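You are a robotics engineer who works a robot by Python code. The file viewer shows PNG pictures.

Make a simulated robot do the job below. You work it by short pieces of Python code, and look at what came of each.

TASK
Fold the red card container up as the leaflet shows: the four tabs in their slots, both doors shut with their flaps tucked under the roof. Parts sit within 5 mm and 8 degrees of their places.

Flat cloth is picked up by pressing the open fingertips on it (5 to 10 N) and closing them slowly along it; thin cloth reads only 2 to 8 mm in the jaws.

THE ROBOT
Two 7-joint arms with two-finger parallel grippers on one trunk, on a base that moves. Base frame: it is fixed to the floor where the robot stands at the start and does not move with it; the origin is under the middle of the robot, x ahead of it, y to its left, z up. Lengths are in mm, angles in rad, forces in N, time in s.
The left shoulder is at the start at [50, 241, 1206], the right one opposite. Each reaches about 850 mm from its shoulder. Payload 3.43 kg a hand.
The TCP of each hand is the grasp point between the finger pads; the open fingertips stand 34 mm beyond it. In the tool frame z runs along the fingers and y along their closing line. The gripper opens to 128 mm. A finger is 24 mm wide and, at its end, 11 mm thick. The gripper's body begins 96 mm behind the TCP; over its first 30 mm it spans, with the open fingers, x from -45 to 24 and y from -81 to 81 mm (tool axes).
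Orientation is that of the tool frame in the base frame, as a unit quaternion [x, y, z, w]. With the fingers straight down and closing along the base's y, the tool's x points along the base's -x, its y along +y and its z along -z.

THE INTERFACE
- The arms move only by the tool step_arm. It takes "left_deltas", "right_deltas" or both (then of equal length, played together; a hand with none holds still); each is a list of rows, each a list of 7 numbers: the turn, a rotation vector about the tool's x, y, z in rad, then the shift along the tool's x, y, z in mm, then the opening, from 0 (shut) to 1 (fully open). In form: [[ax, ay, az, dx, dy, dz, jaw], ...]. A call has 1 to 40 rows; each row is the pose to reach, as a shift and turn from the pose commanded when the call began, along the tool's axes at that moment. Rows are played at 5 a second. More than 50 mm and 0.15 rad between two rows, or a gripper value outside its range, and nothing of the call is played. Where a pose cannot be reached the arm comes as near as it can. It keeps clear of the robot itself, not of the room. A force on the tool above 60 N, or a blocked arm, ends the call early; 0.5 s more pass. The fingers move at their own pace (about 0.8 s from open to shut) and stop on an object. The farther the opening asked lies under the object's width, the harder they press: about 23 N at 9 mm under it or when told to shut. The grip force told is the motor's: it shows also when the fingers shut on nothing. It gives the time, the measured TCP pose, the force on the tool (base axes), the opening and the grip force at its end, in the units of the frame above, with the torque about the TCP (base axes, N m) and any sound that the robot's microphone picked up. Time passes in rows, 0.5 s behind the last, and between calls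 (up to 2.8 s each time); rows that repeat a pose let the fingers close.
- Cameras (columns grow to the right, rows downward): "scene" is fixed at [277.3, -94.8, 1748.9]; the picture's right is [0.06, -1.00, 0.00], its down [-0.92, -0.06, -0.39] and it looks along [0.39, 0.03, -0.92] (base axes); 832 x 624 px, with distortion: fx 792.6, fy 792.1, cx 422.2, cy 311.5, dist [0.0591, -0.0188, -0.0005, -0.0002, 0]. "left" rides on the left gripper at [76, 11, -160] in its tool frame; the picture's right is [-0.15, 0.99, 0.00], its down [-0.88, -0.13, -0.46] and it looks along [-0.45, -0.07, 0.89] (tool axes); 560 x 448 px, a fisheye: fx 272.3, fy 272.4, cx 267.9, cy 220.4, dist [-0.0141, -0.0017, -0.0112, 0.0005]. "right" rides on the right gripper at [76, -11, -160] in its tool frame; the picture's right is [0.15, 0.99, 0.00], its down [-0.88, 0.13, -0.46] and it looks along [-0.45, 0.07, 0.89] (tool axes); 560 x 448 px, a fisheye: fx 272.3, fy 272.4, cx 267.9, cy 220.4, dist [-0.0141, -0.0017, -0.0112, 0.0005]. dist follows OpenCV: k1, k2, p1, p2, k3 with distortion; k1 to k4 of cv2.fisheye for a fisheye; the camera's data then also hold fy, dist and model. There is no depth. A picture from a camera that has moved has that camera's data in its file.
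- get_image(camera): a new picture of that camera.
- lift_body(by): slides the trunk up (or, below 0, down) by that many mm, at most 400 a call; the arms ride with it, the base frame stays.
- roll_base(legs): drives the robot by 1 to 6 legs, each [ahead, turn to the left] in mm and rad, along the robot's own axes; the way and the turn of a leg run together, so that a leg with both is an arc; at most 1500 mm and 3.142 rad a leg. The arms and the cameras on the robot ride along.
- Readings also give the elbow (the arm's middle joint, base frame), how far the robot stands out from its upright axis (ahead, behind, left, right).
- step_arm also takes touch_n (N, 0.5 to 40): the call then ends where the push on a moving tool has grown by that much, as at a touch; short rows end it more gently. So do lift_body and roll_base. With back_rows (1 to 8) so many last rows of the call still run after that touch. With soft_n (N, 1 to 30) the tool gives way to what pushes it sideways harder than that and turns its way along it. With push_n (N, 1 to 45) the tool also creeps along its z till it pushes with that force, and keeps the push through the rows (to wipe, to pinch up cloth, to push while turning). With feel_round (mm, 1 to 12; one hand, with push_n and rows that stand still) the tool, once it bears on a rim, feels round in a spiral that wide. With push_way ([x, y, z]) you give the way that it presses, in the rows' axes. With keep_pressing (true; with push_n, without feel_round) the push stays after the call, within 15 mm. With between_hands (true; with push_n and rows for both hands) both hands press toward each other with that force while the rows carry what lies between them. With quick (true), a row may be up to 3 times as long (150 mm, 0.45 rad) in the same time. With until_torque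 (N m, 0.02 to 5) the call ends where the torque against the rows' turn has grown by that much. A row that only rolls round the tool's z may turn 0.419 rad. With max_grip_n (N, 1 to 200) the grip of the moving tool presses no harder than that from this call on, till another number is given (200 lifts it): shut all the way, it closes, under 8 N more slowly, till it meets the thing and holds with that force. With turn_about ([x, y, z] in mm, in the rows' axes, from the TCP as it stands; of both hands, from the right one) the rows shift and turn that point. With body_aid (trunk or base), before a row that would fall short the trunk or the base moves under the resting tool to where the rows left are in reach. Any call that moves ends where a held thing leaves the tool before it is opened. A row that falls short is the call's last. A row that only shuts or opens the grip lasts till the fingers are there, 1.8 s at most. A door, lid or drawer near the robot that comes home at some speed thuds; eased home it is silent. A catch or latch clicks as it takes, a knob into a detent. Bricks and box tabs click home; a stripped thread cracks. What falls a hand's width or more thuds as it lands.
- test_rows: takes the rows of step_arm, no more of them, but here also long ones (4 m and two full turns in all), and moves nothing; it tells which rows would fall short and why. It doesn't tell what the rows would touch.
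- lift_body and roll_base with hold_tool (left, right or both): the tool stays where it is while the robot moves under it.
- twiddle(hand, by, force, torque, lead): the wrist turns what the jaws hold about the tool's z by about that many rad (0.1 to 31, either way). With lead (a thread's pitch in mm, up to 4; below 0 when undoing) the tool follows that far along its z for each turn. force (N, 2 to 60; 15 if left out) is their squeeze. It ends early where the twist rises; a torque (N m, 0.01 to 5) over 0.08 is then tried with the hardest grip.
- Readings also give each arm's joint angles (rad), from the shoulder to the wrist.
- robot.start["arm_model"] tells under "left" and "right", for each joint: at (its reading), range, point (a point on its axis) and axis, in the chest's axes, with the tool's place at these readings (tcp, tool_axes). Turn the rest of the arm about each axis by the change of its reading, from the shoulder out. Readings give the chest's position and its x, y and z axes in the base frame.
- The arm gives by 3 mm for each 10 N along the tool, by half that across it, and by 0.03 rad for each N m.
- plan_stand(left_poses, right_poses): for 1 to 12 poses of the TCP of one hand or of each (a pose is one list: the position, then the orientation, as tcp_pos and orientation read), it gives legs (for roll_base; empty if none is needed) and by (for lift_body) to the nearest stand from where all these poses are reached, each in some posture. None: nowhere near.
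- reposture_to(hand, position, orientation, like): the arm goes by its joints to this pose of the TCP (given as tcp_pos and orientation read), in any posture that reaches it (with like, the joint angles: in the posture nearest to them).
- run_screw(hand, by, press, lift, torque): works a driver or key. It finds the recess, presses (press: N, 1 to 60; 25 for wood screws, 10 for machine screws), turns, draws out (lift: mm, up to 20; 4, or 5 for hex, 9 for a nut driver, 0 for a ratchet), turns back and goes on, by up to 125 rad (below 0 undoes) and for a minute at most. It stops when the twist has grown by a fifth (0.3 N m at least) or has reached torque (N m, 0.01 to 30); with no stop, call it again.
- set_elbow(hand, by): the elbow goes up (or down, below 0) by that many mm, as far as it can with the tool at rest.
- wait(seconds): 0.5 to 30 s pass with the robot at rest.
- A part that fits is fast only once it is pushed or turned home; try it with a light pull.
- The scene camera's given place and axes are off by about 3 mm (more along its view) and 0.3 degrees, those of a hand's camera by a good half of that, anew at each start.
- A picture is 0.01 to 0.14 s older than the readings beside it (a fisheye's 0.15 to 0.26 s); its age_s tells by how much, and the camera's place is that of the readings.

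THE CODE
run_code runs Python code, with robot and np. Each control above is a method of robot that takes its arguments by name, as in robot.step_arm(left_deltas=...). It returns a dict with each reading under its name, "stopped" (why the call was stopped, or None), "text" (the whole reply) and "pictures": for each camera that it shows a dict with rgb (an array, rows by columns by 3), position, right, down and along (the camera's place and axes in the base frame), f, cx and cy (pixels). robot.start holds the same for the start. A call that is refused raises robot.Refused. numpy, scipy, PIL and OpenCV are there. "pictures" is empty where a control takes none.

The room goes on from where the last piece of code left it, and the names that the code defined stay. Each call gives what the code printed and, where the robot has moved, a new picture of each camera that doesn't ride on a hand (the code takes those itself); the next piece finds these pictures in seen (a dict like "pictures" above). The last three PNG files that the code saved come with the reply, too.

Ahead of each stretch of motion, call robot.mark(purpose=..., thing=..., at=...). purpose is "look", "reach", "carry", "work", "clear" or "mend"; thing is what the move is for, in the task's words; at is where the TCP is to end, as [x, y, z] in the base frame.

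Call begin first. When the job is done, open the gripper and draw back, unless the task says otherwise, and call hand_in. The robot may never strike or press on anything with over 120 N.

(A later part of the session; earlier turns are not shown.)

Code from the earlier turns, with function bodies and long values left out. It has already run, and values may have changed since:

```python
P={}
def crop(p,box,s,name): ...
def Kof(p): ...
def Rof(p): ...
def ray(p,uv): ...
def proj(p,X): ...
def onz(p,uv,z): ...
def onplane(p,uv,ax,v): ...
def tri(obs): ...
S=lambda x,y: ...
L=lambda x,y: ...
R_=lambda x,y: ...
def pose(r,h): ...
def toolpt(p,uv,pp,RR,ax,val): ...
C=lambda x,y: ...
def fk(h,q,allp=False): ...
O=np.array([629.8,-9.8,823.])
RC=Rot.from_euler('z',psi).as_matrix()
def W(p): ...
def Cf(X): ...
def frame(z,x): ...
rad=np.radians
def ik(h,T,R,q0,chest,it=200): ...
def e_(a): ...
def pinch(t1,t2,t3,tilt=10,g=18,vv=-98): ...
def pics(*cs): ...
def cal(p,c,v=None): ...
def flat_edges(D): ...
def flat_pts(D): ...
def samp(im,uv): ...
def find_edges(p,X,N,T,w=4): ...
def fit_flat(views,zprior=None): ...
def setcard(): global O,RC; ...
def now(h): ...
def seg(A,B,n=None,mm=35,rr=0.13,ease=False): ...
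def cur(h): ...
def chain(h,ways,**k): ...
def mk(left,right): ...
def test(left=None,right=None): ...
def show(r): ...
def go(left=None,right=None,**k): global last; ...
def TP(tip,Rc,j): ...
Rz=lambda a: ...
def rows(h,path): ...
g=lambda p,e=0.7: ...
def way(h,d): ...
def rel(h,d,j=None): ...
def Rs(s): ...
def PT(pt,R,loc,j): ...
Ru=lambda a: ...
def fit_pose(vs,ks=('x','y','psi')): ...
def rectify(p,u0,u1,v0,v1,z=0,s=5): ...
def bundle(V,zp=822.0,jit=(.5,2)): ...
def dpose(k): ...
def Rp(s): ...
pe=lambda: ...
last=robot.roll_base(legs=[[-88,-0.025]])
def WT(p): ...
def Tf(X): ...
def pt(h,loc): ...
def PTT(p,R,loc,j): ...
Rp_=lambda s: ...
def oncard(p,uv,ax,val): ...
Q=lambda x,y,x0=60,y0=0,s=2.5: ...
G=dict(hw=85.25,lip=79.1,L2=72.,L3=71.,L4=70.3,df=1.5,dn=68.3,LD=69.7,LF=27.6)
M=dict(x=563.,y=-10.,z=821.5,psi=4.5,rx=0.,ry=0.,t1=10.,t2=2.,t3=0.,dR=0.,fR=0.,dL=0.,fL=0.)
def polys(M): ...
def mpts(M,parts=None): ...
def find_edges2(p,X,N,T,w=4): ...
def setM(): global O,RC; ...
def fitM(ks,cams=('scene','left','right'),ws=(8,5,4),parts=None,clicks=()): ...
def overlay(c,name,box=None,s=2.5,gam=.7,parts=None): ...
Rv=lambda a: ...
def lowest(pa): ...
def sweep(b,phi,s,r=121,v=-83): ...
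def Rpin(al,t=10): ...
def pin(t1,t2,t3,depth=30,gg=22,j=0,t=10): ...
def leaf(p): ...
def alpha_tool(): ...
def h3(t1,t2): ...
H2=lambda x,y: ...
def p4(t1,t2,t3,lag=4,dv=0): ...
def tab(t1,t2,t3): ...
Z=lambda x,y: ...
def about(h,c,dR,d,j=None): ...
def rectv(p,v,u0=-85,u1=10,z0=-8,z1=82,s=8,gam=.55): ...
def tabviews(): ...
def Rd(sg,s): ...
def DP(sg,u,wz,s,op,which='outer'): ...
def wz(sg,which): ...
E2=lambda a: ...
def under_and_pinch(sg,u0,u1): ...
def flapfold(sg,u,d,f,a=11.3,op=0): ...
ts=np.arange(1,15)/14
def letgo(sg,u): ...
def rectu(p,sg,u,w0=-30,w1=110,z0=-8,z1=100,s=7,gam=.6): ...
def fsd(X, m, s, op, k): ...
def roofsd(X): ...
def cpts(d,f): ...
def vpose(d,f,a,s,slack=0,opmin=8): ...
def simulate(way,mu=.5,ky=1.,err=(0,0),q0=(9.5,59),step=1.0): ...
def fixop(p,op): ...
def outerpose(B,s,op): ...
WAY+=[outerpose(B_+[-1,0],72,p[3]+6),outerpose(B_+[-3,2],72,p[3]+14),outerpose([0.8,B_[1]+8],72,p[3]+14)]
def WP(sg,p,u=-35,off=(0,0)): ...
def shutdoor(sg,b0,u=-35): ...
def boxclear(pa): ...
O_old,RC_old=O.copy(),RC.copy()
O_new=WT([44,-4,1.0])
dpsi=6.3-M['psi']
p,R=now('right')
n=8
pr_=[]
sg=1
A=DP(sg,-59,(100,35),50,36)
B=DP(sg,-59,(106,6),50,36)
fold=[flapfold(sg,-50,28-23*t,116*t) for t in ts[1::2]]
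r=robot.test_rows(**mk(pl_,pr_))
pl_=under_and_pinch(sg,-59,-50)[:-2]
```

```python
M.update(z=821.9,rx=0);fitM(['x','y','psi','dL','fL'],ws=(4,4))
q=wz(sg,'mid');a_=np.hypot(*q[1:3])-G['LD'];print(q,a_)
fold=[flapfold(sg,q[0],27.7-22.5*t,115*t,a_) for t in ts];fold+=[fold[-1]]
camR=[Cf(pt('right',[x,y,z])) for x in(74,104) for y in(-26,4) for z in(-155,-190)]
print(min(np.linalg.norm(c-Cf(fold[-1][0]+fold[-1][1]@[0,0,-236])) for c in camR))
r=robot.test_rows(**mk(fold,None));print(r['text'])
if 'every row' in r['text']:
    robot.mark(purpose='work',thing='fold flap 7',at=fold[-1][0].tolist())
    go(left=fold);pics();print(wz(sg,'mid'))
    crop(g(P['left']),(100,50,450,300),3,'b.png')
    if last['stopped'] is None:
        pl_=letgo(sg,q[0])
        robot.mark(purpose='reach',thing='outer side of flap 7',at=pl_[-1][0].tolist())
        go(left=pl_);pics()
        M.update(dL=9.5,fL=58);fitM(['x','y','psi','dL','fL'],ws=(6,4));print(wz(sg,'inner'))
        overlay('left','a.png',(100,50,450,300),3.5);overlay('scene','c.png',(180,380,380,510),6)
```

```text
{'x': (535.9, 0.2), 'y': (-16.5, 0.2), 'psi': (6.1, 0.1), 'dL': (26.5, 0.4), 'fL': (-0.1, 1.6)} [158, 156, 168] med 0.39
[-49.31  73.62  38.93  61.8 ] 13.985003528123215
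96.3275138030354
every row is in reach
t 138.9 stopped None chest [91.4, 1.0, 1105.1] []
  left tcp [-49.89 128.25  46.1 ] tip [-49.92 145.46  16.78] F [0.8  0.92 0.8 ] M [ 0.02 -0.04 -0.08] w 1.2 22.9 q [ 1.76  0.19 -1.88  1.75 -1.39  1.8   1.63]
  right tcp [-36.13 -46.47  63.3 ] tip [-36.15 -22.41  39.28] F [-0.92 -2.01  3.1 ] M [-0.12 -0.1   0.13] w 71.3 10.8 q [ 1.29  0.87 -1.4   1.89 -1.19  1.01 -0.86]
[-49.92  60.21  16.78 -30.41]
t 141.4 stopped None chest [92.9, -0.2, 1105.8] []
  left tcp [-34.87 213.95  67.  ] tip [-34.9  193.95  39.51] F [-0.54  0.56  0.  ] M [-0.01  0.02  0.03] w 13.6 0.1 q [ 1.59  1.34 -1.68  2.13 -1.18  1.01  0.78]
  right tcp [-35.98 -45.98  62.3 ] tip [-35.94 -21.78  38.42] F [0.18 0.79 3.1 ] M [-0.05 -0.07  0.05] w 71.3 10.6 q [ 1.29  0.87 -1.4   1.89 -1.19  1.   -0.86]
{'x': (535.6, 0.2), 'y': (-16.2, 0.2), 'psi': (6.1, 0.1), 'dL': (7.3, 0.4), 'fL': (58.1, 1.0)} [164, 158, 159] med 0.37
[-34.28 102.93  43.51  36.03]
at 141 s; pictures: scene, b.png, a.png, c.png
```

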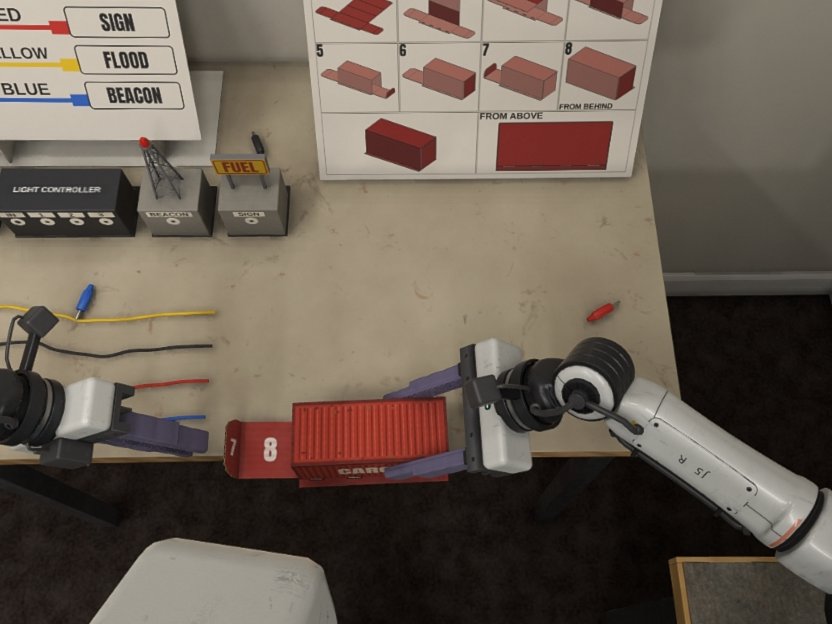

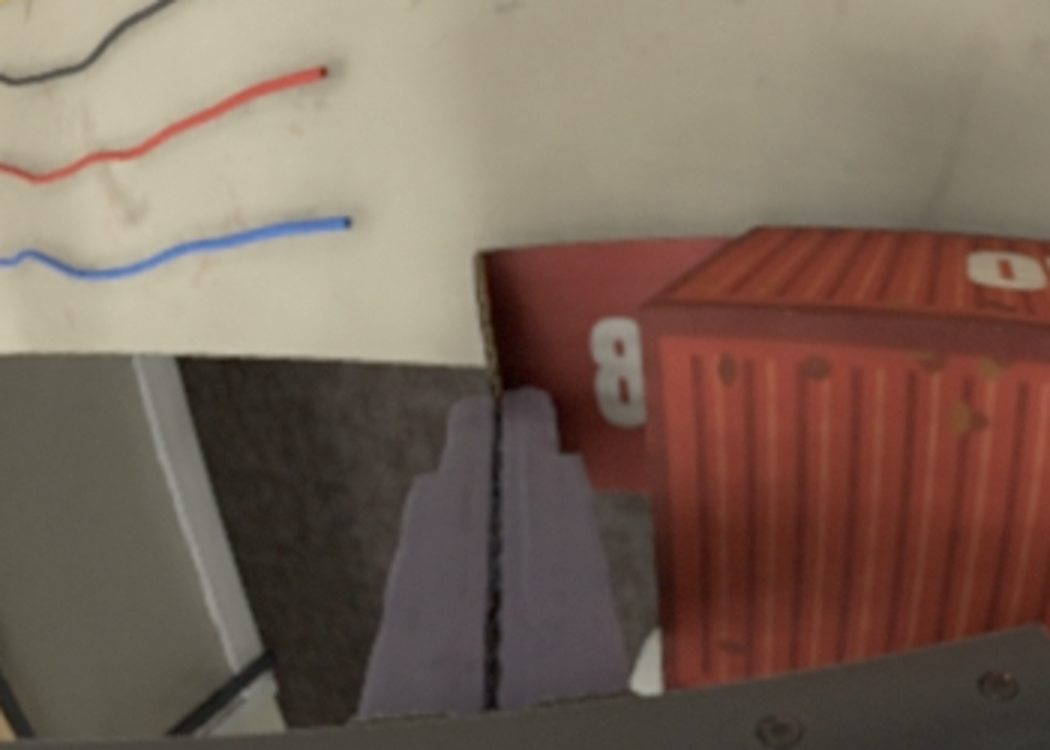

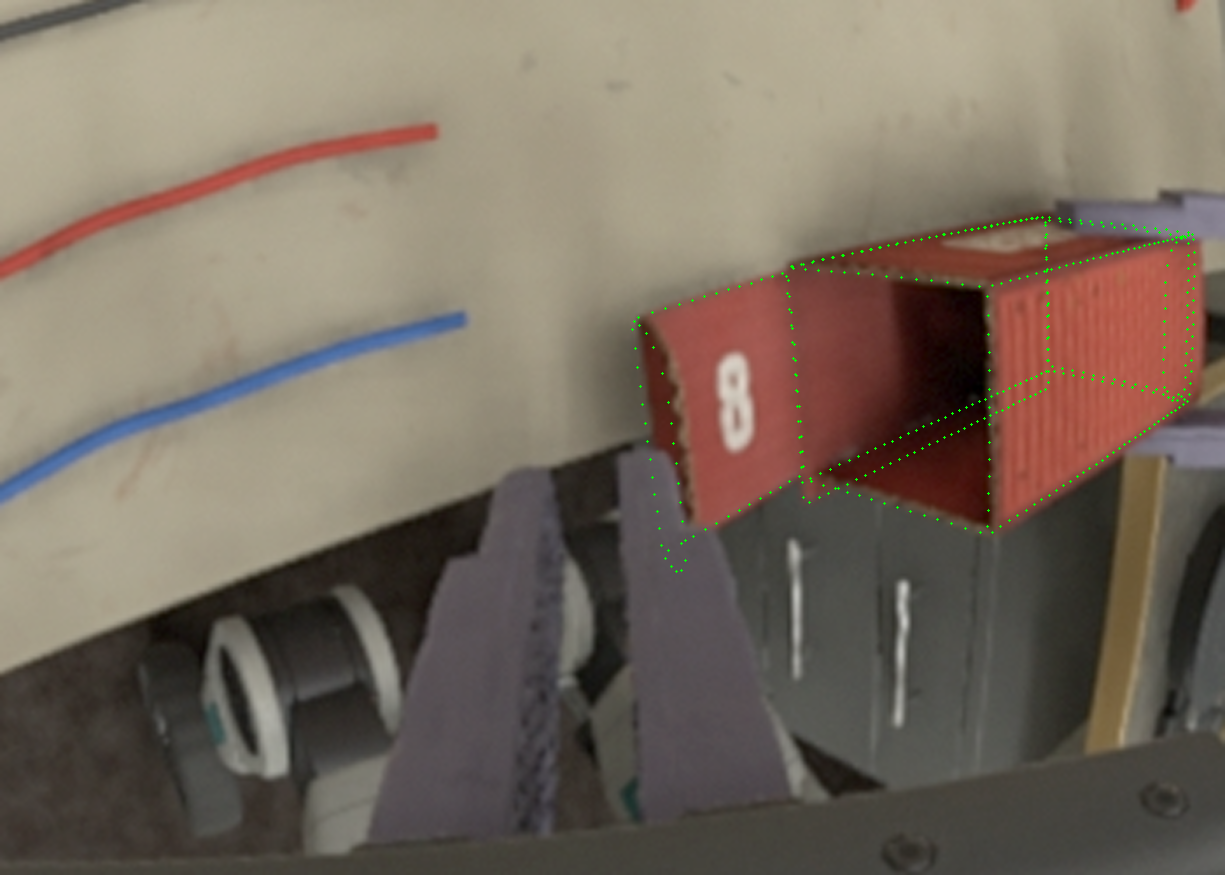

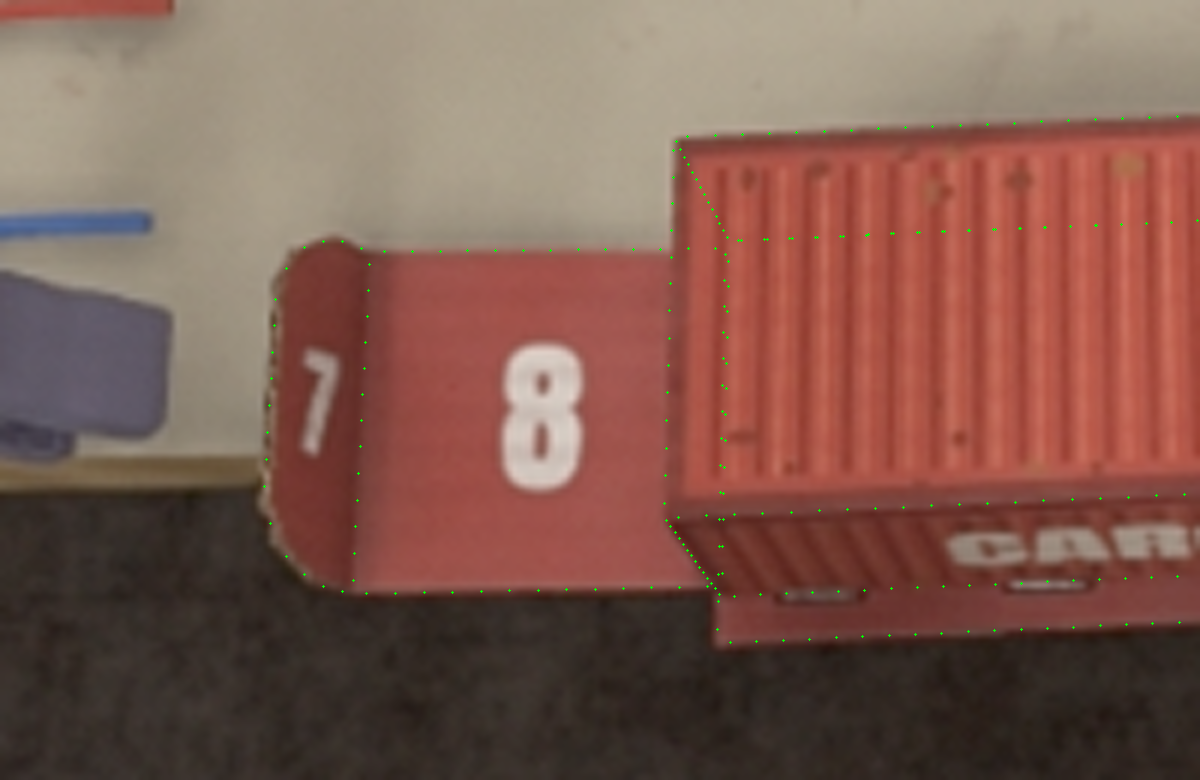

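```python
WL=[WAY[0]+[2,-1.5,0,0],fixop(WAY[1],17)+[0,-1.5,0,0],fixop(WAY[2],17)+[0,-1,0,0],fixop(WAY[3],17)+[0,-1,0,0],fixop(WAY[4],17),fixop(WAY[5],17),fixop(vpose(63,113,14.5,63),17),fixop(vpose(68,113,13,64),17),fixop(vpose(74.5,112,11.5,64),17)]
WL[0]=fixop(WL[0],13)
for mu in(.3,.6,1.1):
    for ky in(1,1.5):
        print(mu,ky,[tuple(np.round(simulate(WL,mu,ky,e,q0=(7.3,58))[-1,2:4]).tolist()) for e in[(0,0),(2,0),(-2,0),(0,2),(0,-2)]])
pl_=chain('left',[WP(sg,WL[0]+[3,0,0,0])],mm=10,rr=.1);A=pl_[-1]
for p in WL[1:5]:
    B=WP(sg,p,off=(0,-.7));pl_+=[(a,b,17/128) for a,b,c in seg(A,B,mm=5.5)];A=B
pl_.append(A)
r=robot.test_rows(**mk(pl_+[WP(sg,p) for p in WL[5:]+WAY[9:]],None));print(r['text'])
if 'every row' in r['text']:
    robot.mark(purpose='work',thing='raise door 8 with flap 7 bent',at=A[0].tolist())
    go(left=pl_);pics();print(wz(sg,'inner'),wz(sg,'outer'))
    M.update(dL=37,fL=113);fitM(['x','y','psi','dL','fL'],ws=(6,4))
    overlay('left','a.png',(150,80,400,280),4.5);overlay('scene','c.png',(200,380,380,510),6);overlay('right','b.png',(170,0,370,130),5)
```

```text
0.3 1 [(-9.0, 64.0), (-7.0, 65.0), (-11.0, 63.0), (-10.0, 69.0), (-8.0, 60.0)]
0.3 1.5 [(-9.0, 64.0), (-7.0, 65.0), (-11.0, 63.0), (75.0, 40.0), (-8.0, 60.0)]
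0.6 1 [(-9.0, 64.0), (-7.0, 65.0), (-11.0, 63.0), (-10.0, 69.0), (-8.0, 60.0)]
0.6 1.5 [(-9.0, 64.0), (-7.0, 65.0), (-11.0, 63.0), (-10.0, 69.0), (-7.0, 60.0)]
1.1 1 [(-9.0, 64.0), (-7.0, 65.0), (-11.0, 63.0), (-10.0, 69.0), (-9.0, 58.0)]
1.1 1.5 [(-9.0, 64.0), (-7.0, 65.0), (-11.0, 63.0), (-10.0, 69.0), (-8.0, 59.0)]
every row is in reach
t 144.9 stopped None chest [92.8, -0.1, 1106.1] []
  left tcp [-35.3  160.59  62.3 ] tip [-35.29 131.8   44.21] F [1.49 0.75 0.  ] M [0.   0.   0.04] w 17.9 1.1 q [ 1.43  1.32 -1.74  2.08 -0.79  0.67  0.33]
  right tcp [-35.76 -46.75  62.3 ] tip [-35.66 -22.59  38.37] F [-0.89 -0.81  2.3 ] M [-0.01 -0.09  0.04] w 71.3 10.7 q [ 1.29  0.87 -1.4   1.89 -1.19  1.01 -0.87]
[-35.28  41.79  51.79  57.85] [-35.29  51.31  36.63  57.85]
{'x': (535.5, 0.2), 'y': (-16.6, 0.2), 'psi': (6.2, 0.1), 'dL': (34.9, 0.3), 'fL': (132.6, 2.2)} [167, 173, 123] med 0.34
at 145 s; pictures: scene, a.png, c.png, b.png
```

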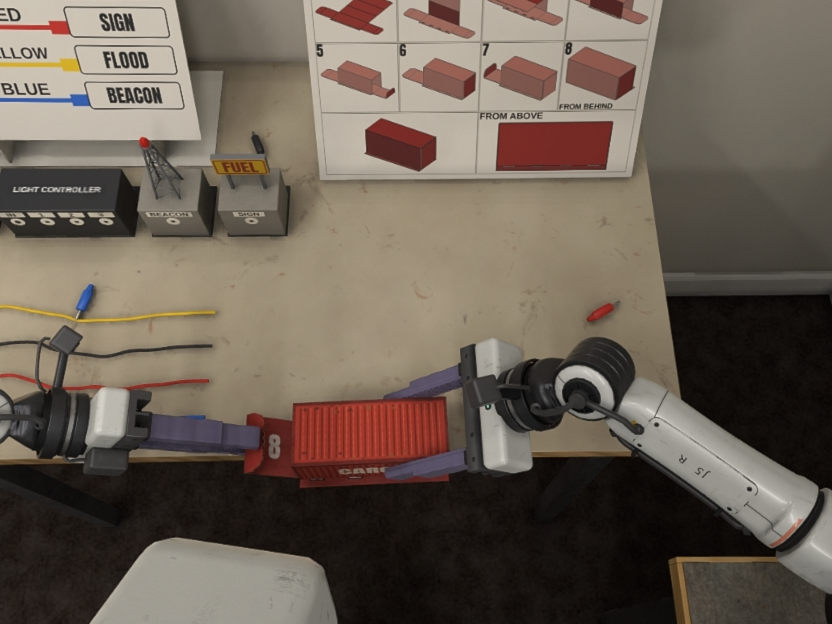

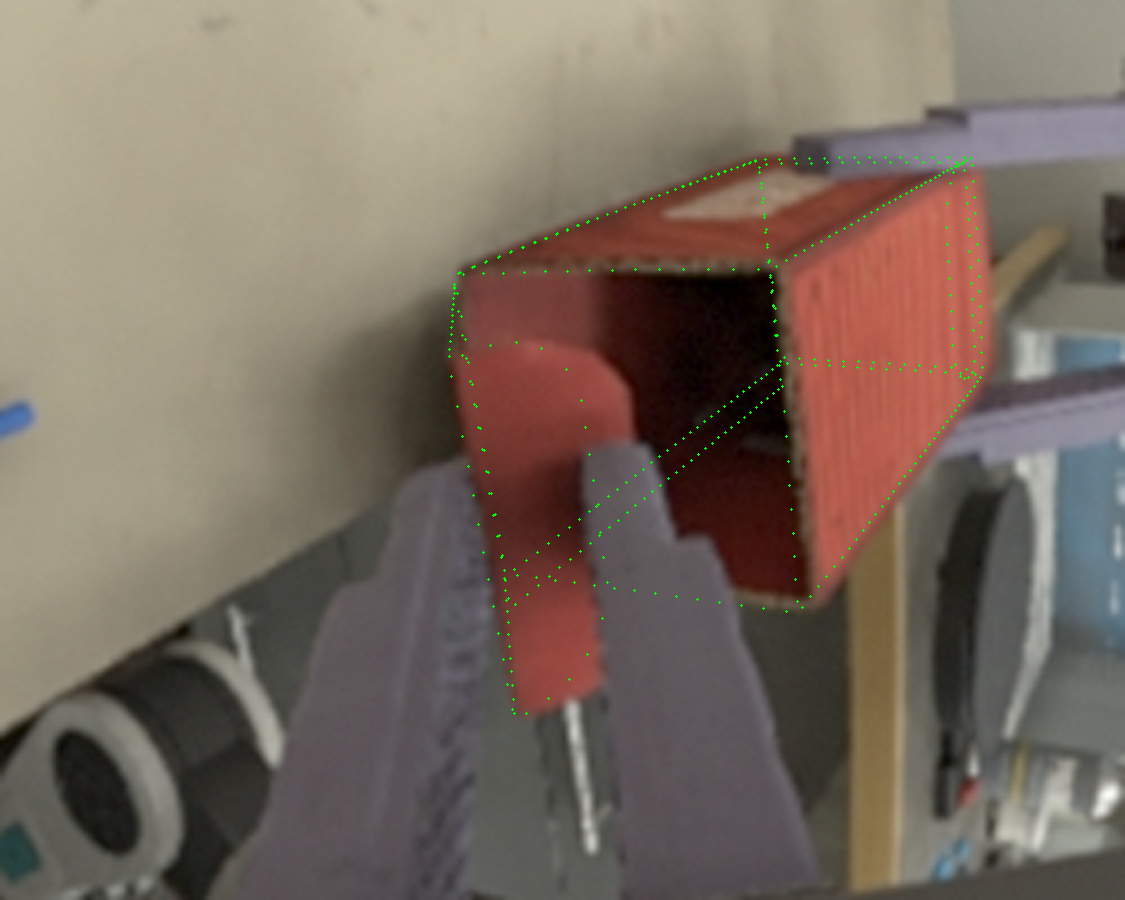

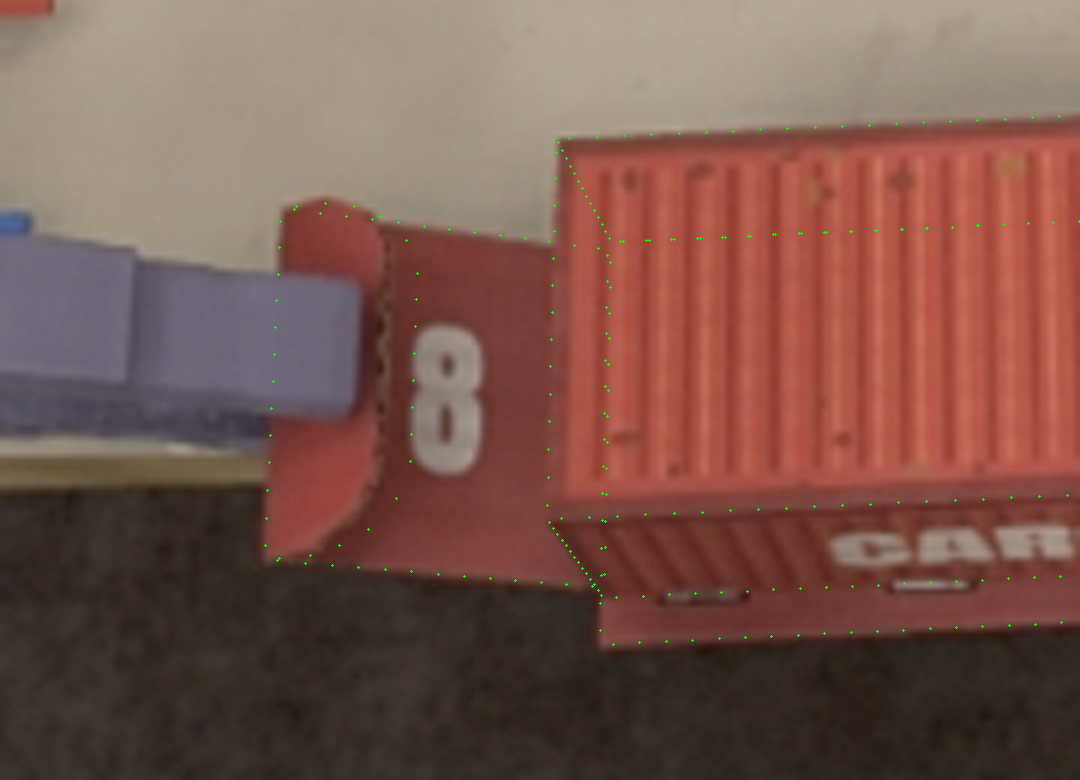

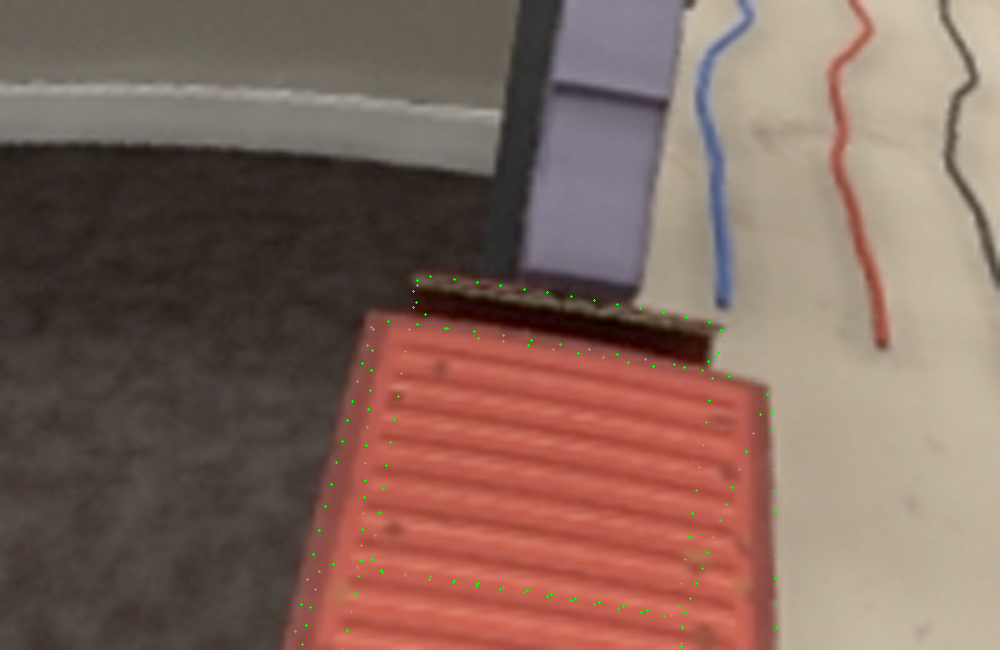

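```python
pl_=chain('left',[WP(sg,WL[5],off=(-.5,-1.2)),WP(sg,WL[6],off=(-.5,-1.5))],mm=5);pl_.append(pl_[-1])
robot.mark(purpose='work',thing='tuck flap 7 under the roof',at=WP(sg,WL[8])[0].tolist())
go(left=pl_);pics();print(wz(sg,'inner'),wz(sg,'outer'))
M.update(dL=63,fL=114);fitM(['x','y','psi','dL'],ws=(5,4))
overlay('left','a.png',(190,80,390,280),4.5);overlay('scene','c.png',(220,380,380,510),6);overlay('right','b.png',(170,0,370,130),5)
```

```text
t 146.5 stopped None chest [92.8, -0.1, 1106.1] []
  left tcp [-34.67 134.48  68.5 ] tip [-34.61 104.21  53.01] F [ 0.77  1.53 -0.4 ] M [ 0.02 -0.    0.03] w 17.8 1.4 q [ 1.36  1.28 -1.71  2.08 -0.69  0.6   0.24]
  right tcp [-34.94 -45.66  62.4 ] tip [-34.8  -21.5   38.47] F [ 0.17 -1.23  2.3 ] M [-0.06 -0.05  0.04] w 71.3 10.9 q [ 1.29  0.87 -1.4   1.89 -1.19  1.01 -0.86]
[-34.61  14.91  60.93  62.89] [-34.61  23.02  45.09  62.89]
{'x': (535.4, 0.2), 'y': (-16.8, 0.2), 'psi': (6.1, 0.1), 'dL': (62.9, 0.3)} [163, 120, 178] med 0.42
at 147 s; pictures: scene, a.png, c.png, b.png
```

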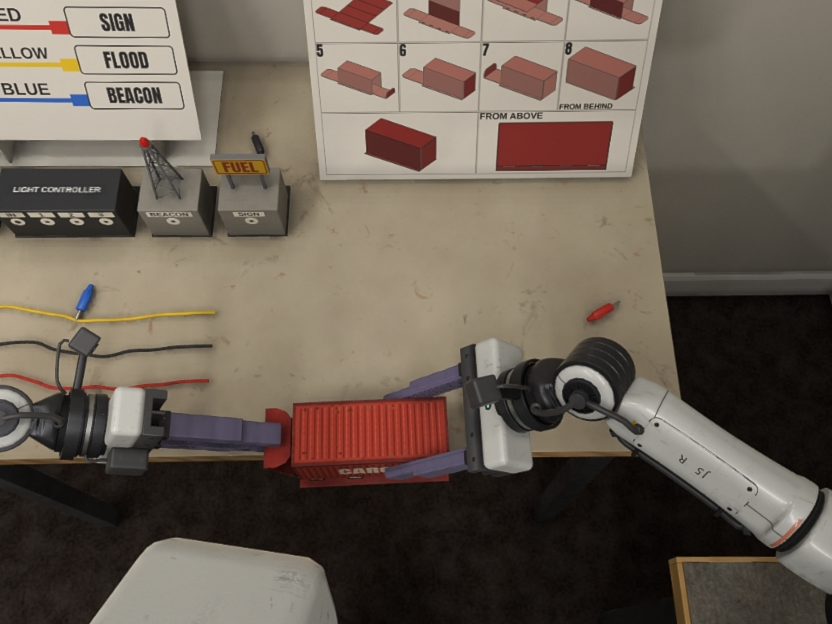

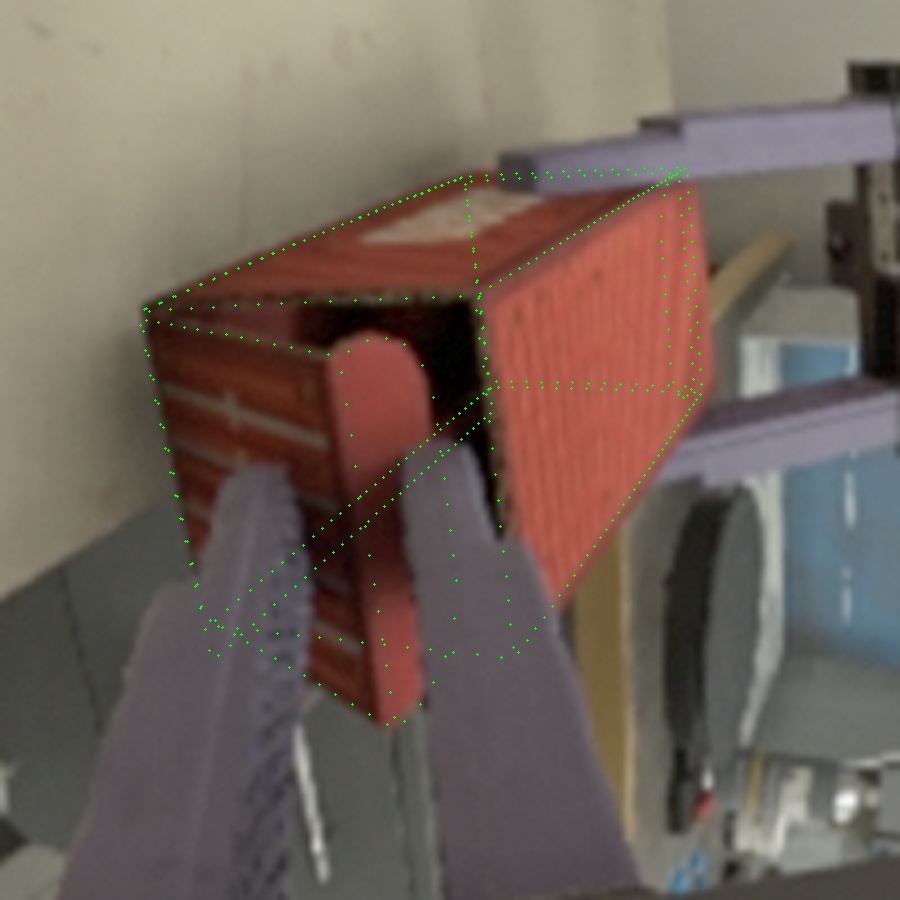

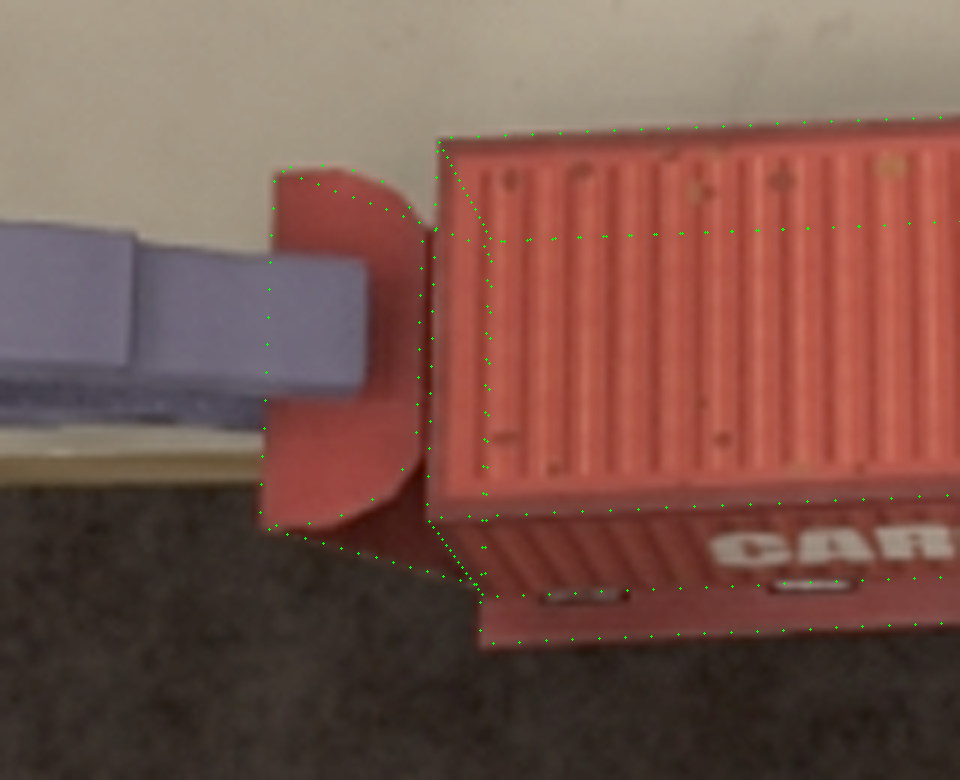

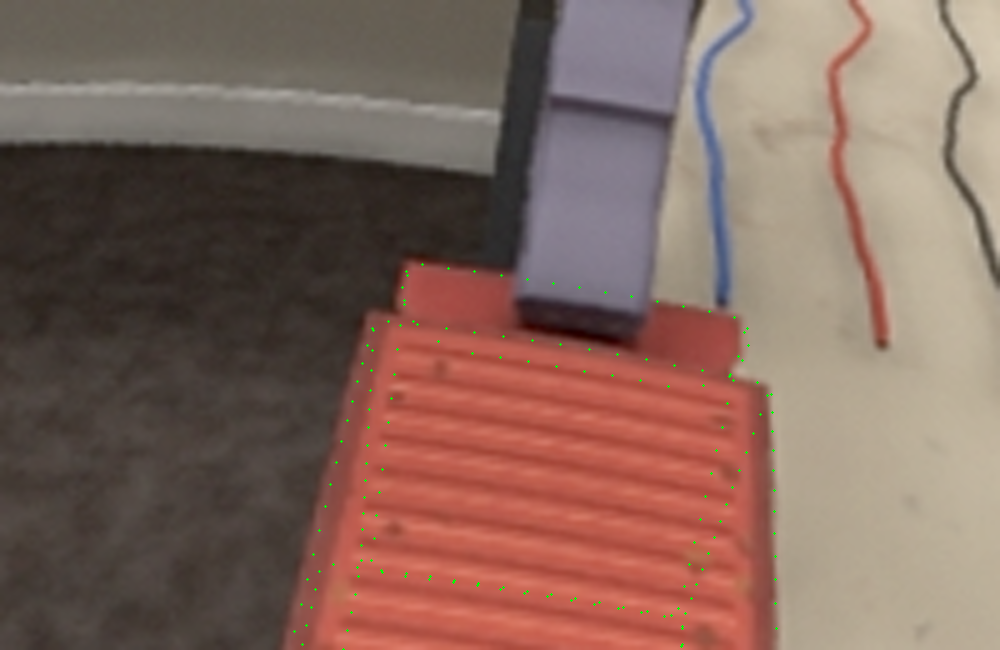

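```python
pl_=chain('left',[WP(sg,WL[7],off=(0,-1)),WP(sg,WL[8],off=(-1,-.7))],mm=3.5);pl_.append(pl_[-1])
go(left=pl_);pics();print(wz(sg,'inner'),wz(sg,'outer'))
M.update(dL=75,fL=114);fitM(['x','y','psi','dL'],ws=(5,4))
overlay('left','a.png',(190,80,390,280),4.5);overlay('scene','c.png',(220,380,380,510),6)
```

```text
t 147.6 stopped None chest [92.8, -0.1, 1106.2] []
  left tcp [-34.92 127.04  75.2 ] tip [-35.04  96.36  60.55] F [0.48 0.75 2.6 ] M [0.   0.03 0.01] w 17.7 1.1 q [ 1.35  1.26 -1.69  2.08 -0.66  0.59  0.22]
  right tcp [-34.73 -45.35  62.4 ] tip [-34.54 -21.19  38.48] F [-0.35 -1.37  2.2 ] M [-0.05 -0.11 -0.02] w 71.3 10.8 q [ 1.29  0.87 -1.4   1.89 -1.19  1.   -0.86]
[-35.04   7.3   68.54  64.48] [-35.04  14.92  52.57  64.48]
{'x': (535.6, 0.2), 'y': (-16.6, 0.2), 'psi': (6.0, 0.1), 'dL': (75.0, 0.3)} [148, 140, 179] med 0.49
at 148 s; pictures: scene, a.png, c.png
```

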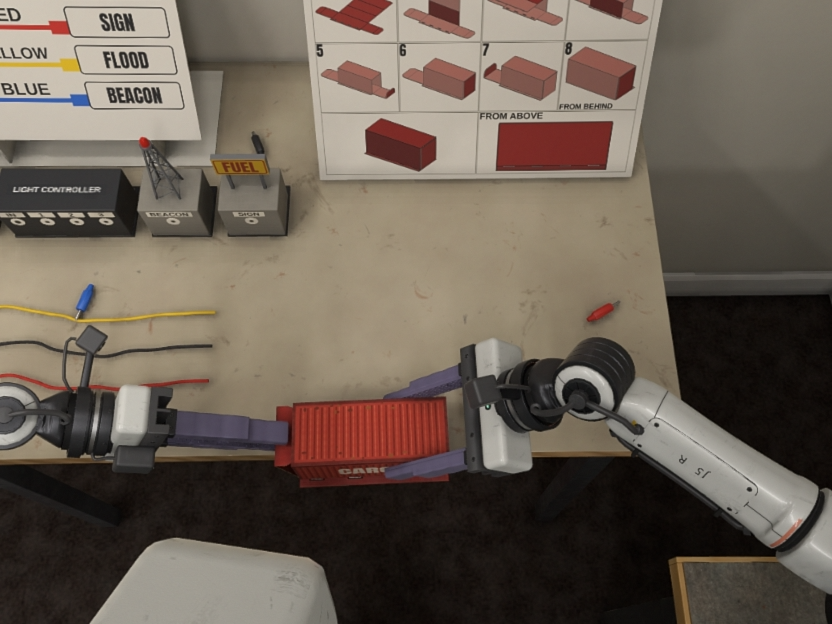

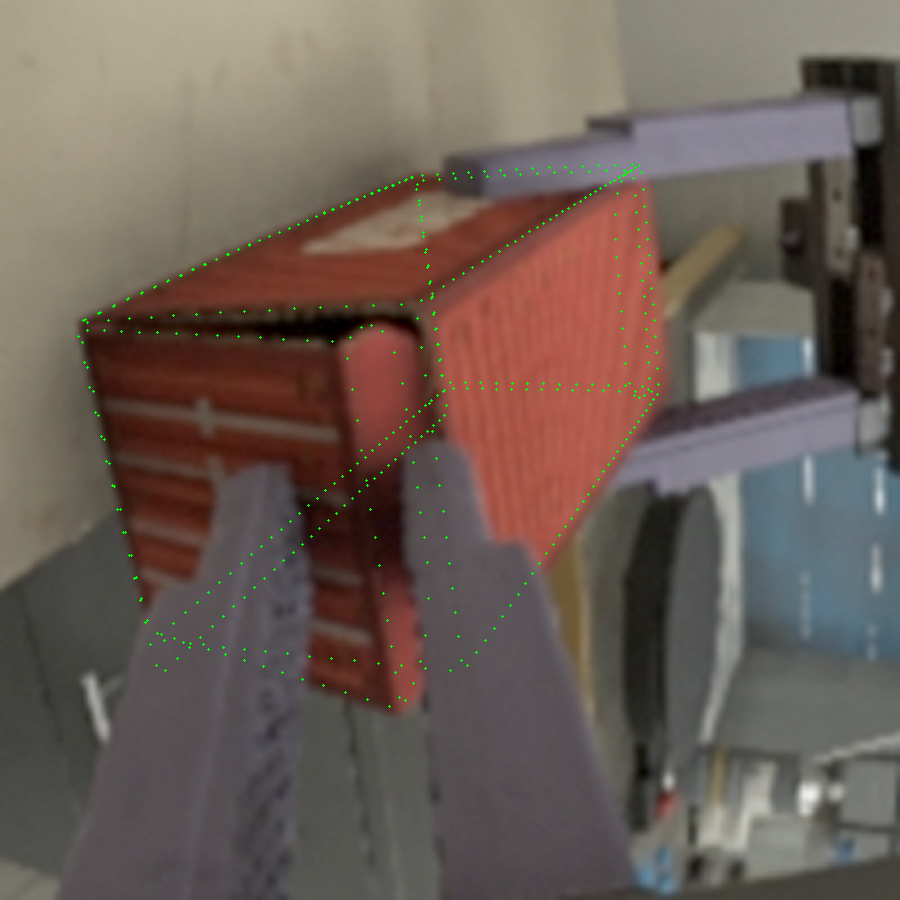

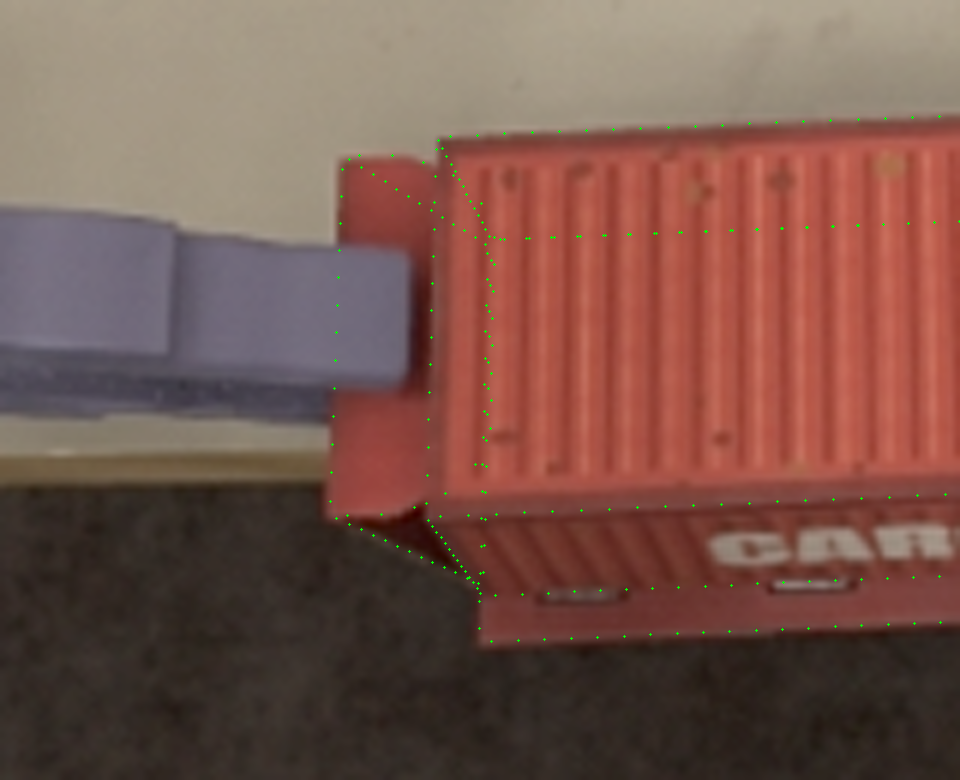

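```python
pics()
print(wz(1,'outer'), wz(1,'inner'))
print(M)
print(last['text'])
from PIL import Image
Image.fromarray(P['left']['rgb']).save('l.png'); Image.fromarray(P['scene']['rgb']).save('s.png')
```

```text
[-35.32  14.73  52.57  64.48] [-35.32   7.1   68.54  64.48]
{'x': 535.5883946934557, 'y': -16.6381733772136, 'z': 821.9, 'psi': 6.039936132459233, 'rx': 0, 'ry': 0.0, 't1': 90, 't2': 90, 't3': 90, 'dR': 91, 'fR': 89, 'dL': 75.04768603543852, 'fL': 114}
time_s: 147.6
left_tcp_pos: [487.2, 105.8, 897.1]
left_orientation: [0.845, 0.044, 0.027, 0.533]
left_contact_force: [0.4, 0.8, 2.6]
left_wrist_torque: [0.0, 0.03, 0.01]
left_gripper_width: 17.7
left_grip_force: 1.1
left_joint angles: [1.347, 1.258, -1.689, 2.077, -0.656, 0.588, 0.222]
left_elbow: [264.9, 528.1, 1078.0]
right_tcp_pos: [505.7, -65.6, 884.3]
right_orientation: [0.616, 0.687, 0.26, -0.284]
right_contact_force: [-0.2, -1.4, 2.2]
right_wrist_torque: [-0.04, -0.11, -0.02]
right_gripper_width: 71.3
right_grip_force: 10.8
right_joint angles: [1.288, 0.873, -1.396, 1.894, -1.19, 1.005, -0.862]
right_elbow: [343.2, -471.3, 1049.1]
left joints allow a turn about the tool's z of: [3.491, -3.316]
trunk travel left (down, up): [-277.0, 124.0]
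robot x, y, heading: [93.5, 4.8, -0.023]
stands out: [493.0, 280.0, 594.0, 531.0]
chest position: [92.8, -0.1, 1106.2]
chest axes: [[0.9997, -0.0231, 0.0003], [0.0231, 0.9997, 0.0], [-0.0003, 0.0, 1.0]]
at 148 s; pictures: l.png, s.png
```

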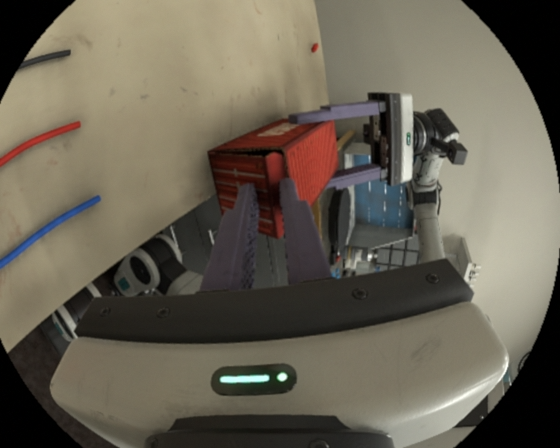

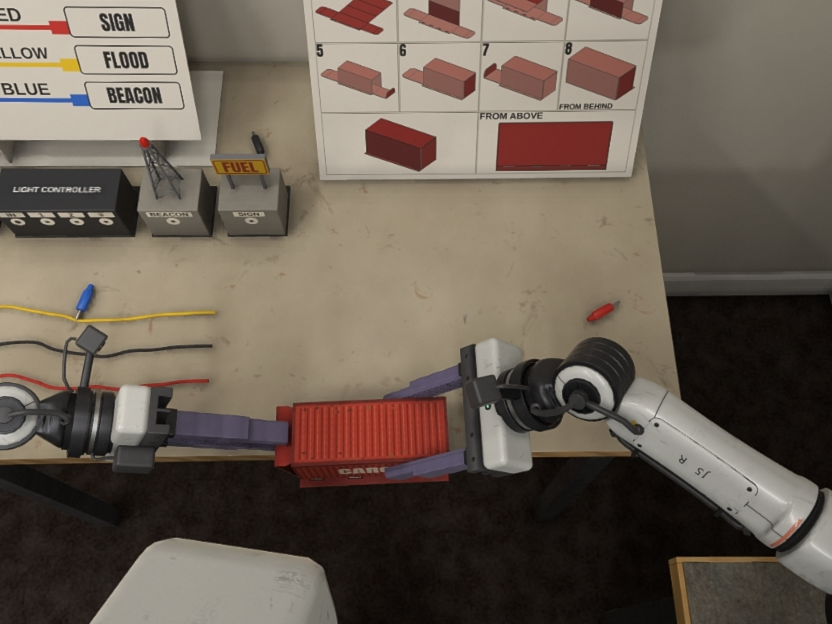

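```python
u=-35.3
p1=[DP(1,u,(15.2,54.5),66.5,22),DP(1,u,(15.3,56.5),68,27),DP(1,u,(15.0,57),68,27),DP(1,u,(14.5,57.3),68,27)]
p2=seg(p1[-1],DP(1,u,(-1.5,56.5),68,27),mm=1.5)
print(lowest(p1+p2),len(p2)); test(p1+p2,None)
robot.mark(purpose='work',thing='left door',at=p2[-1][0].tolist())
go(left=p1+p2,touch_n=6)
print(wz(1,'outer'),wz(1,'inner'))
pics()
crop(g(P['left']),(180,90,380,260),5,'l.png');crop(g(P['scene']),(240,370,480,510),5,'s.png')
```

```text
[42.14 42.61 43.11 43.41 43.34 43.27 43.2  43.12 43.05 42.98 42.9  42.83 42.76 42.69 42.61] 11
every row is in reach
t 151.0 stopped None chest [92.9, -0.1, 1106.1] []
  left tcp [-34.35 109.56  79.6 ] tip [-34.47  78.18  66.52] F [-0.59  3.88  0.6 ] M [ 0.1 -0.   0. ] w 26.8 0.9 q [ 1.31  1.22 -1.66  2.07 -0.6   0.55  0.17]
  right tcp [-34.55 -46.28  62.3 ] tip [-34.39 -22.15  38.36] F [ 0.53 -3.58  3.6 ] M [-0.02 -0.09 -0.02] w 71.3 11.0 q [ 1.29  0.87 -1.4   1.9  -1.19  1.   -0.86]
[-34.51  -1.91  54.15  67.37] [-34.43 -12.23  78.88  67.37]
at 151 s; pictures: scene, l.png, s.png
```

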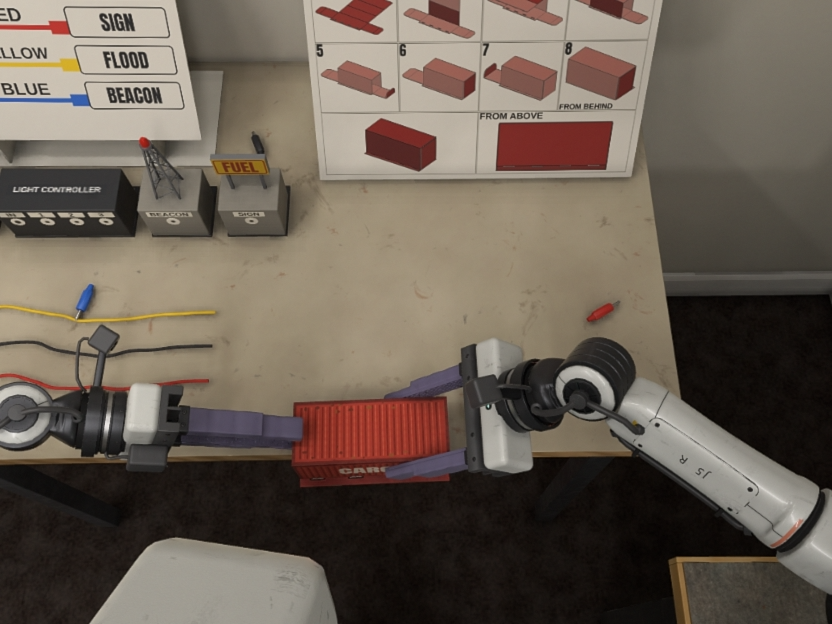

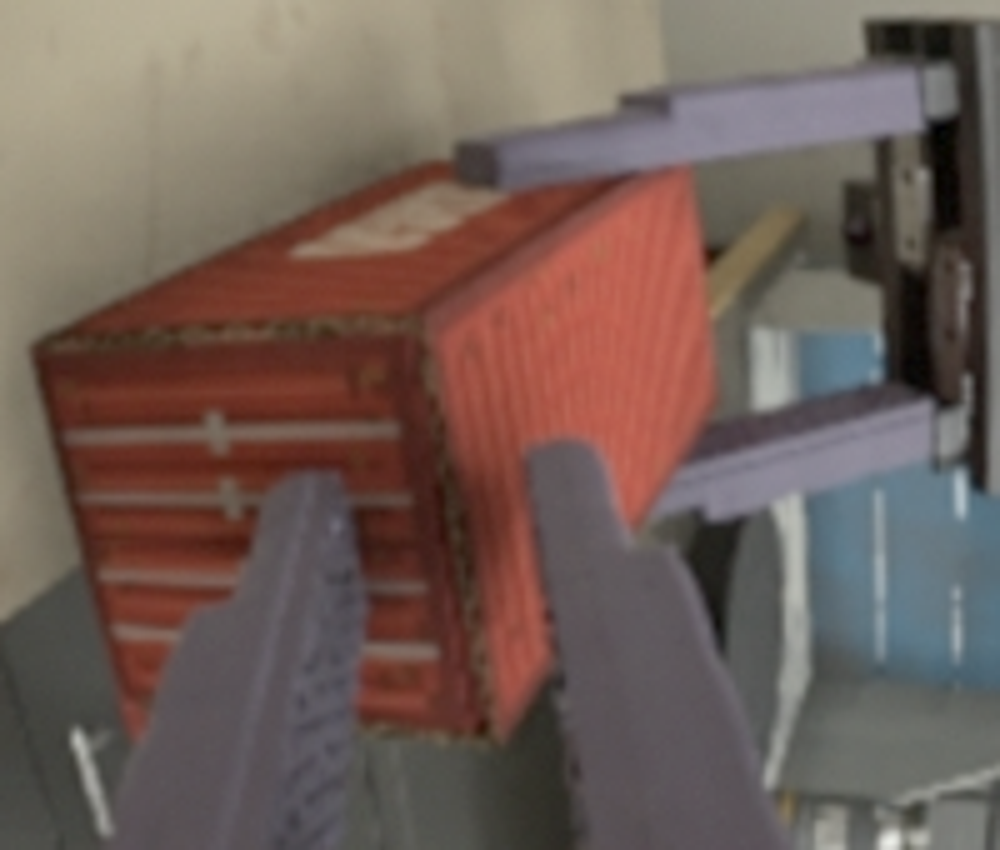

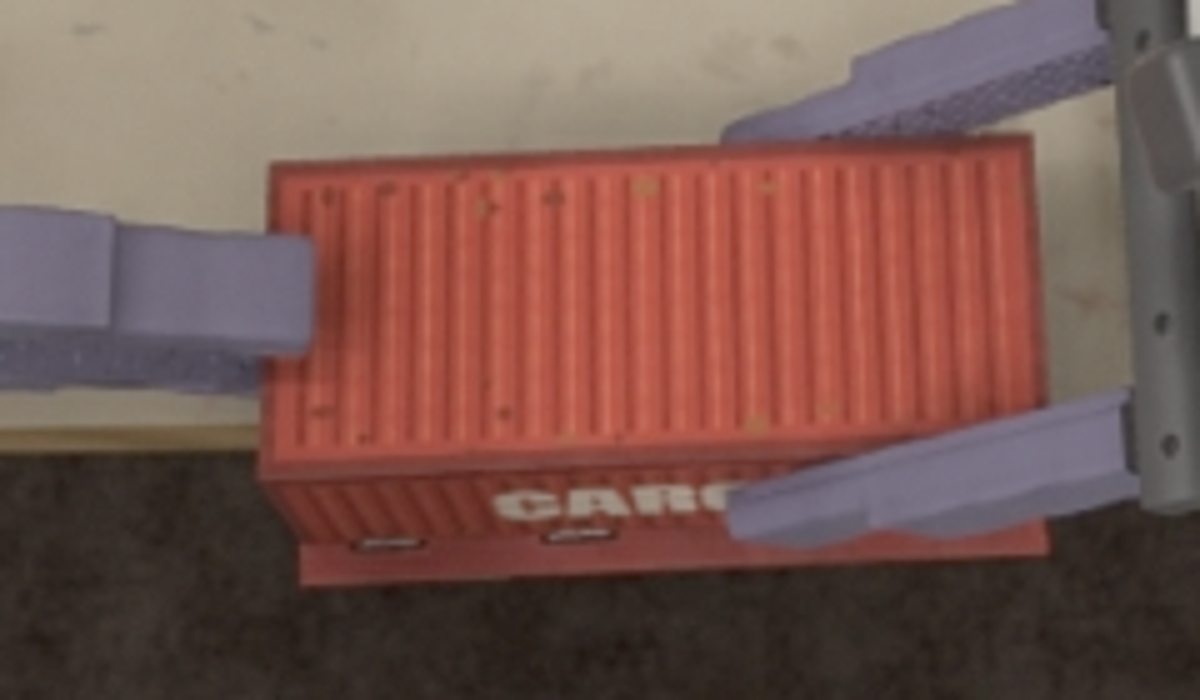

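```python
pa=chain('left',[rel('left',[0,25,6]),rel('left',[0,95,70])],mm=20)
test(pa,None)
robot.mark(purpose='clear',thing='left door',at=pa[-1][0].tolist())
go(left=pa)
pics()
M['dL']=90;M['fL']=90
print(fitM(['x','y','psi'],ws=(5,4)))
print(M)
crop(g(P['left']),(180,90,380,260),5,'l.png');crop(g(P['scene']),(240,370,480,510),5,'s.png')
overlay('left','lo.png')
```

```text
every row is in reach
t 152.7 stopped None chest [92.8, -0.1, 1106.1] []
  left tcp [-34.57 205.42 149.7 ] tip [-34.58 173.9  136.94] F [0.13 0.29 0.2 ] M [ 0.    0.03 -0.01] w 26.8 0.1 q [ 1.38  1.5  -1.52  2.05 -0.48  0.89  0.16]
  right tcp [-34.84 -45.25  62.3 ] tip [-34.61 -21.13  38.34] F [ 0.18 -0.22  3.  ] M [-0.08 -0.09  0.  ] w 71.3 10.7 q [ 1.29  0.87 -1.4   1.89 -1.19  1.   -0.86]
{'x': (535.3, 0.2), 'y': (-16.3, 0.1), 'psi': (6.0, 0.1)} [191, 139, 177] med 0.47
None
{'x': 535.3437360323533, 'y': -16.279245810117363, 'z': 821.9, 'psi': 5.970041091227388, 'rx': 0, 'ry': 0.0, 't1': 90, 't2': 90, 't3': 90, 'dR': 91, 'fR': 89, 'dL': 90, 'fL': 90}
lo.png (163, 89, 316, 223) 6.716
at 153 s; pictures: scene, l.png, s.png, lo.png
```

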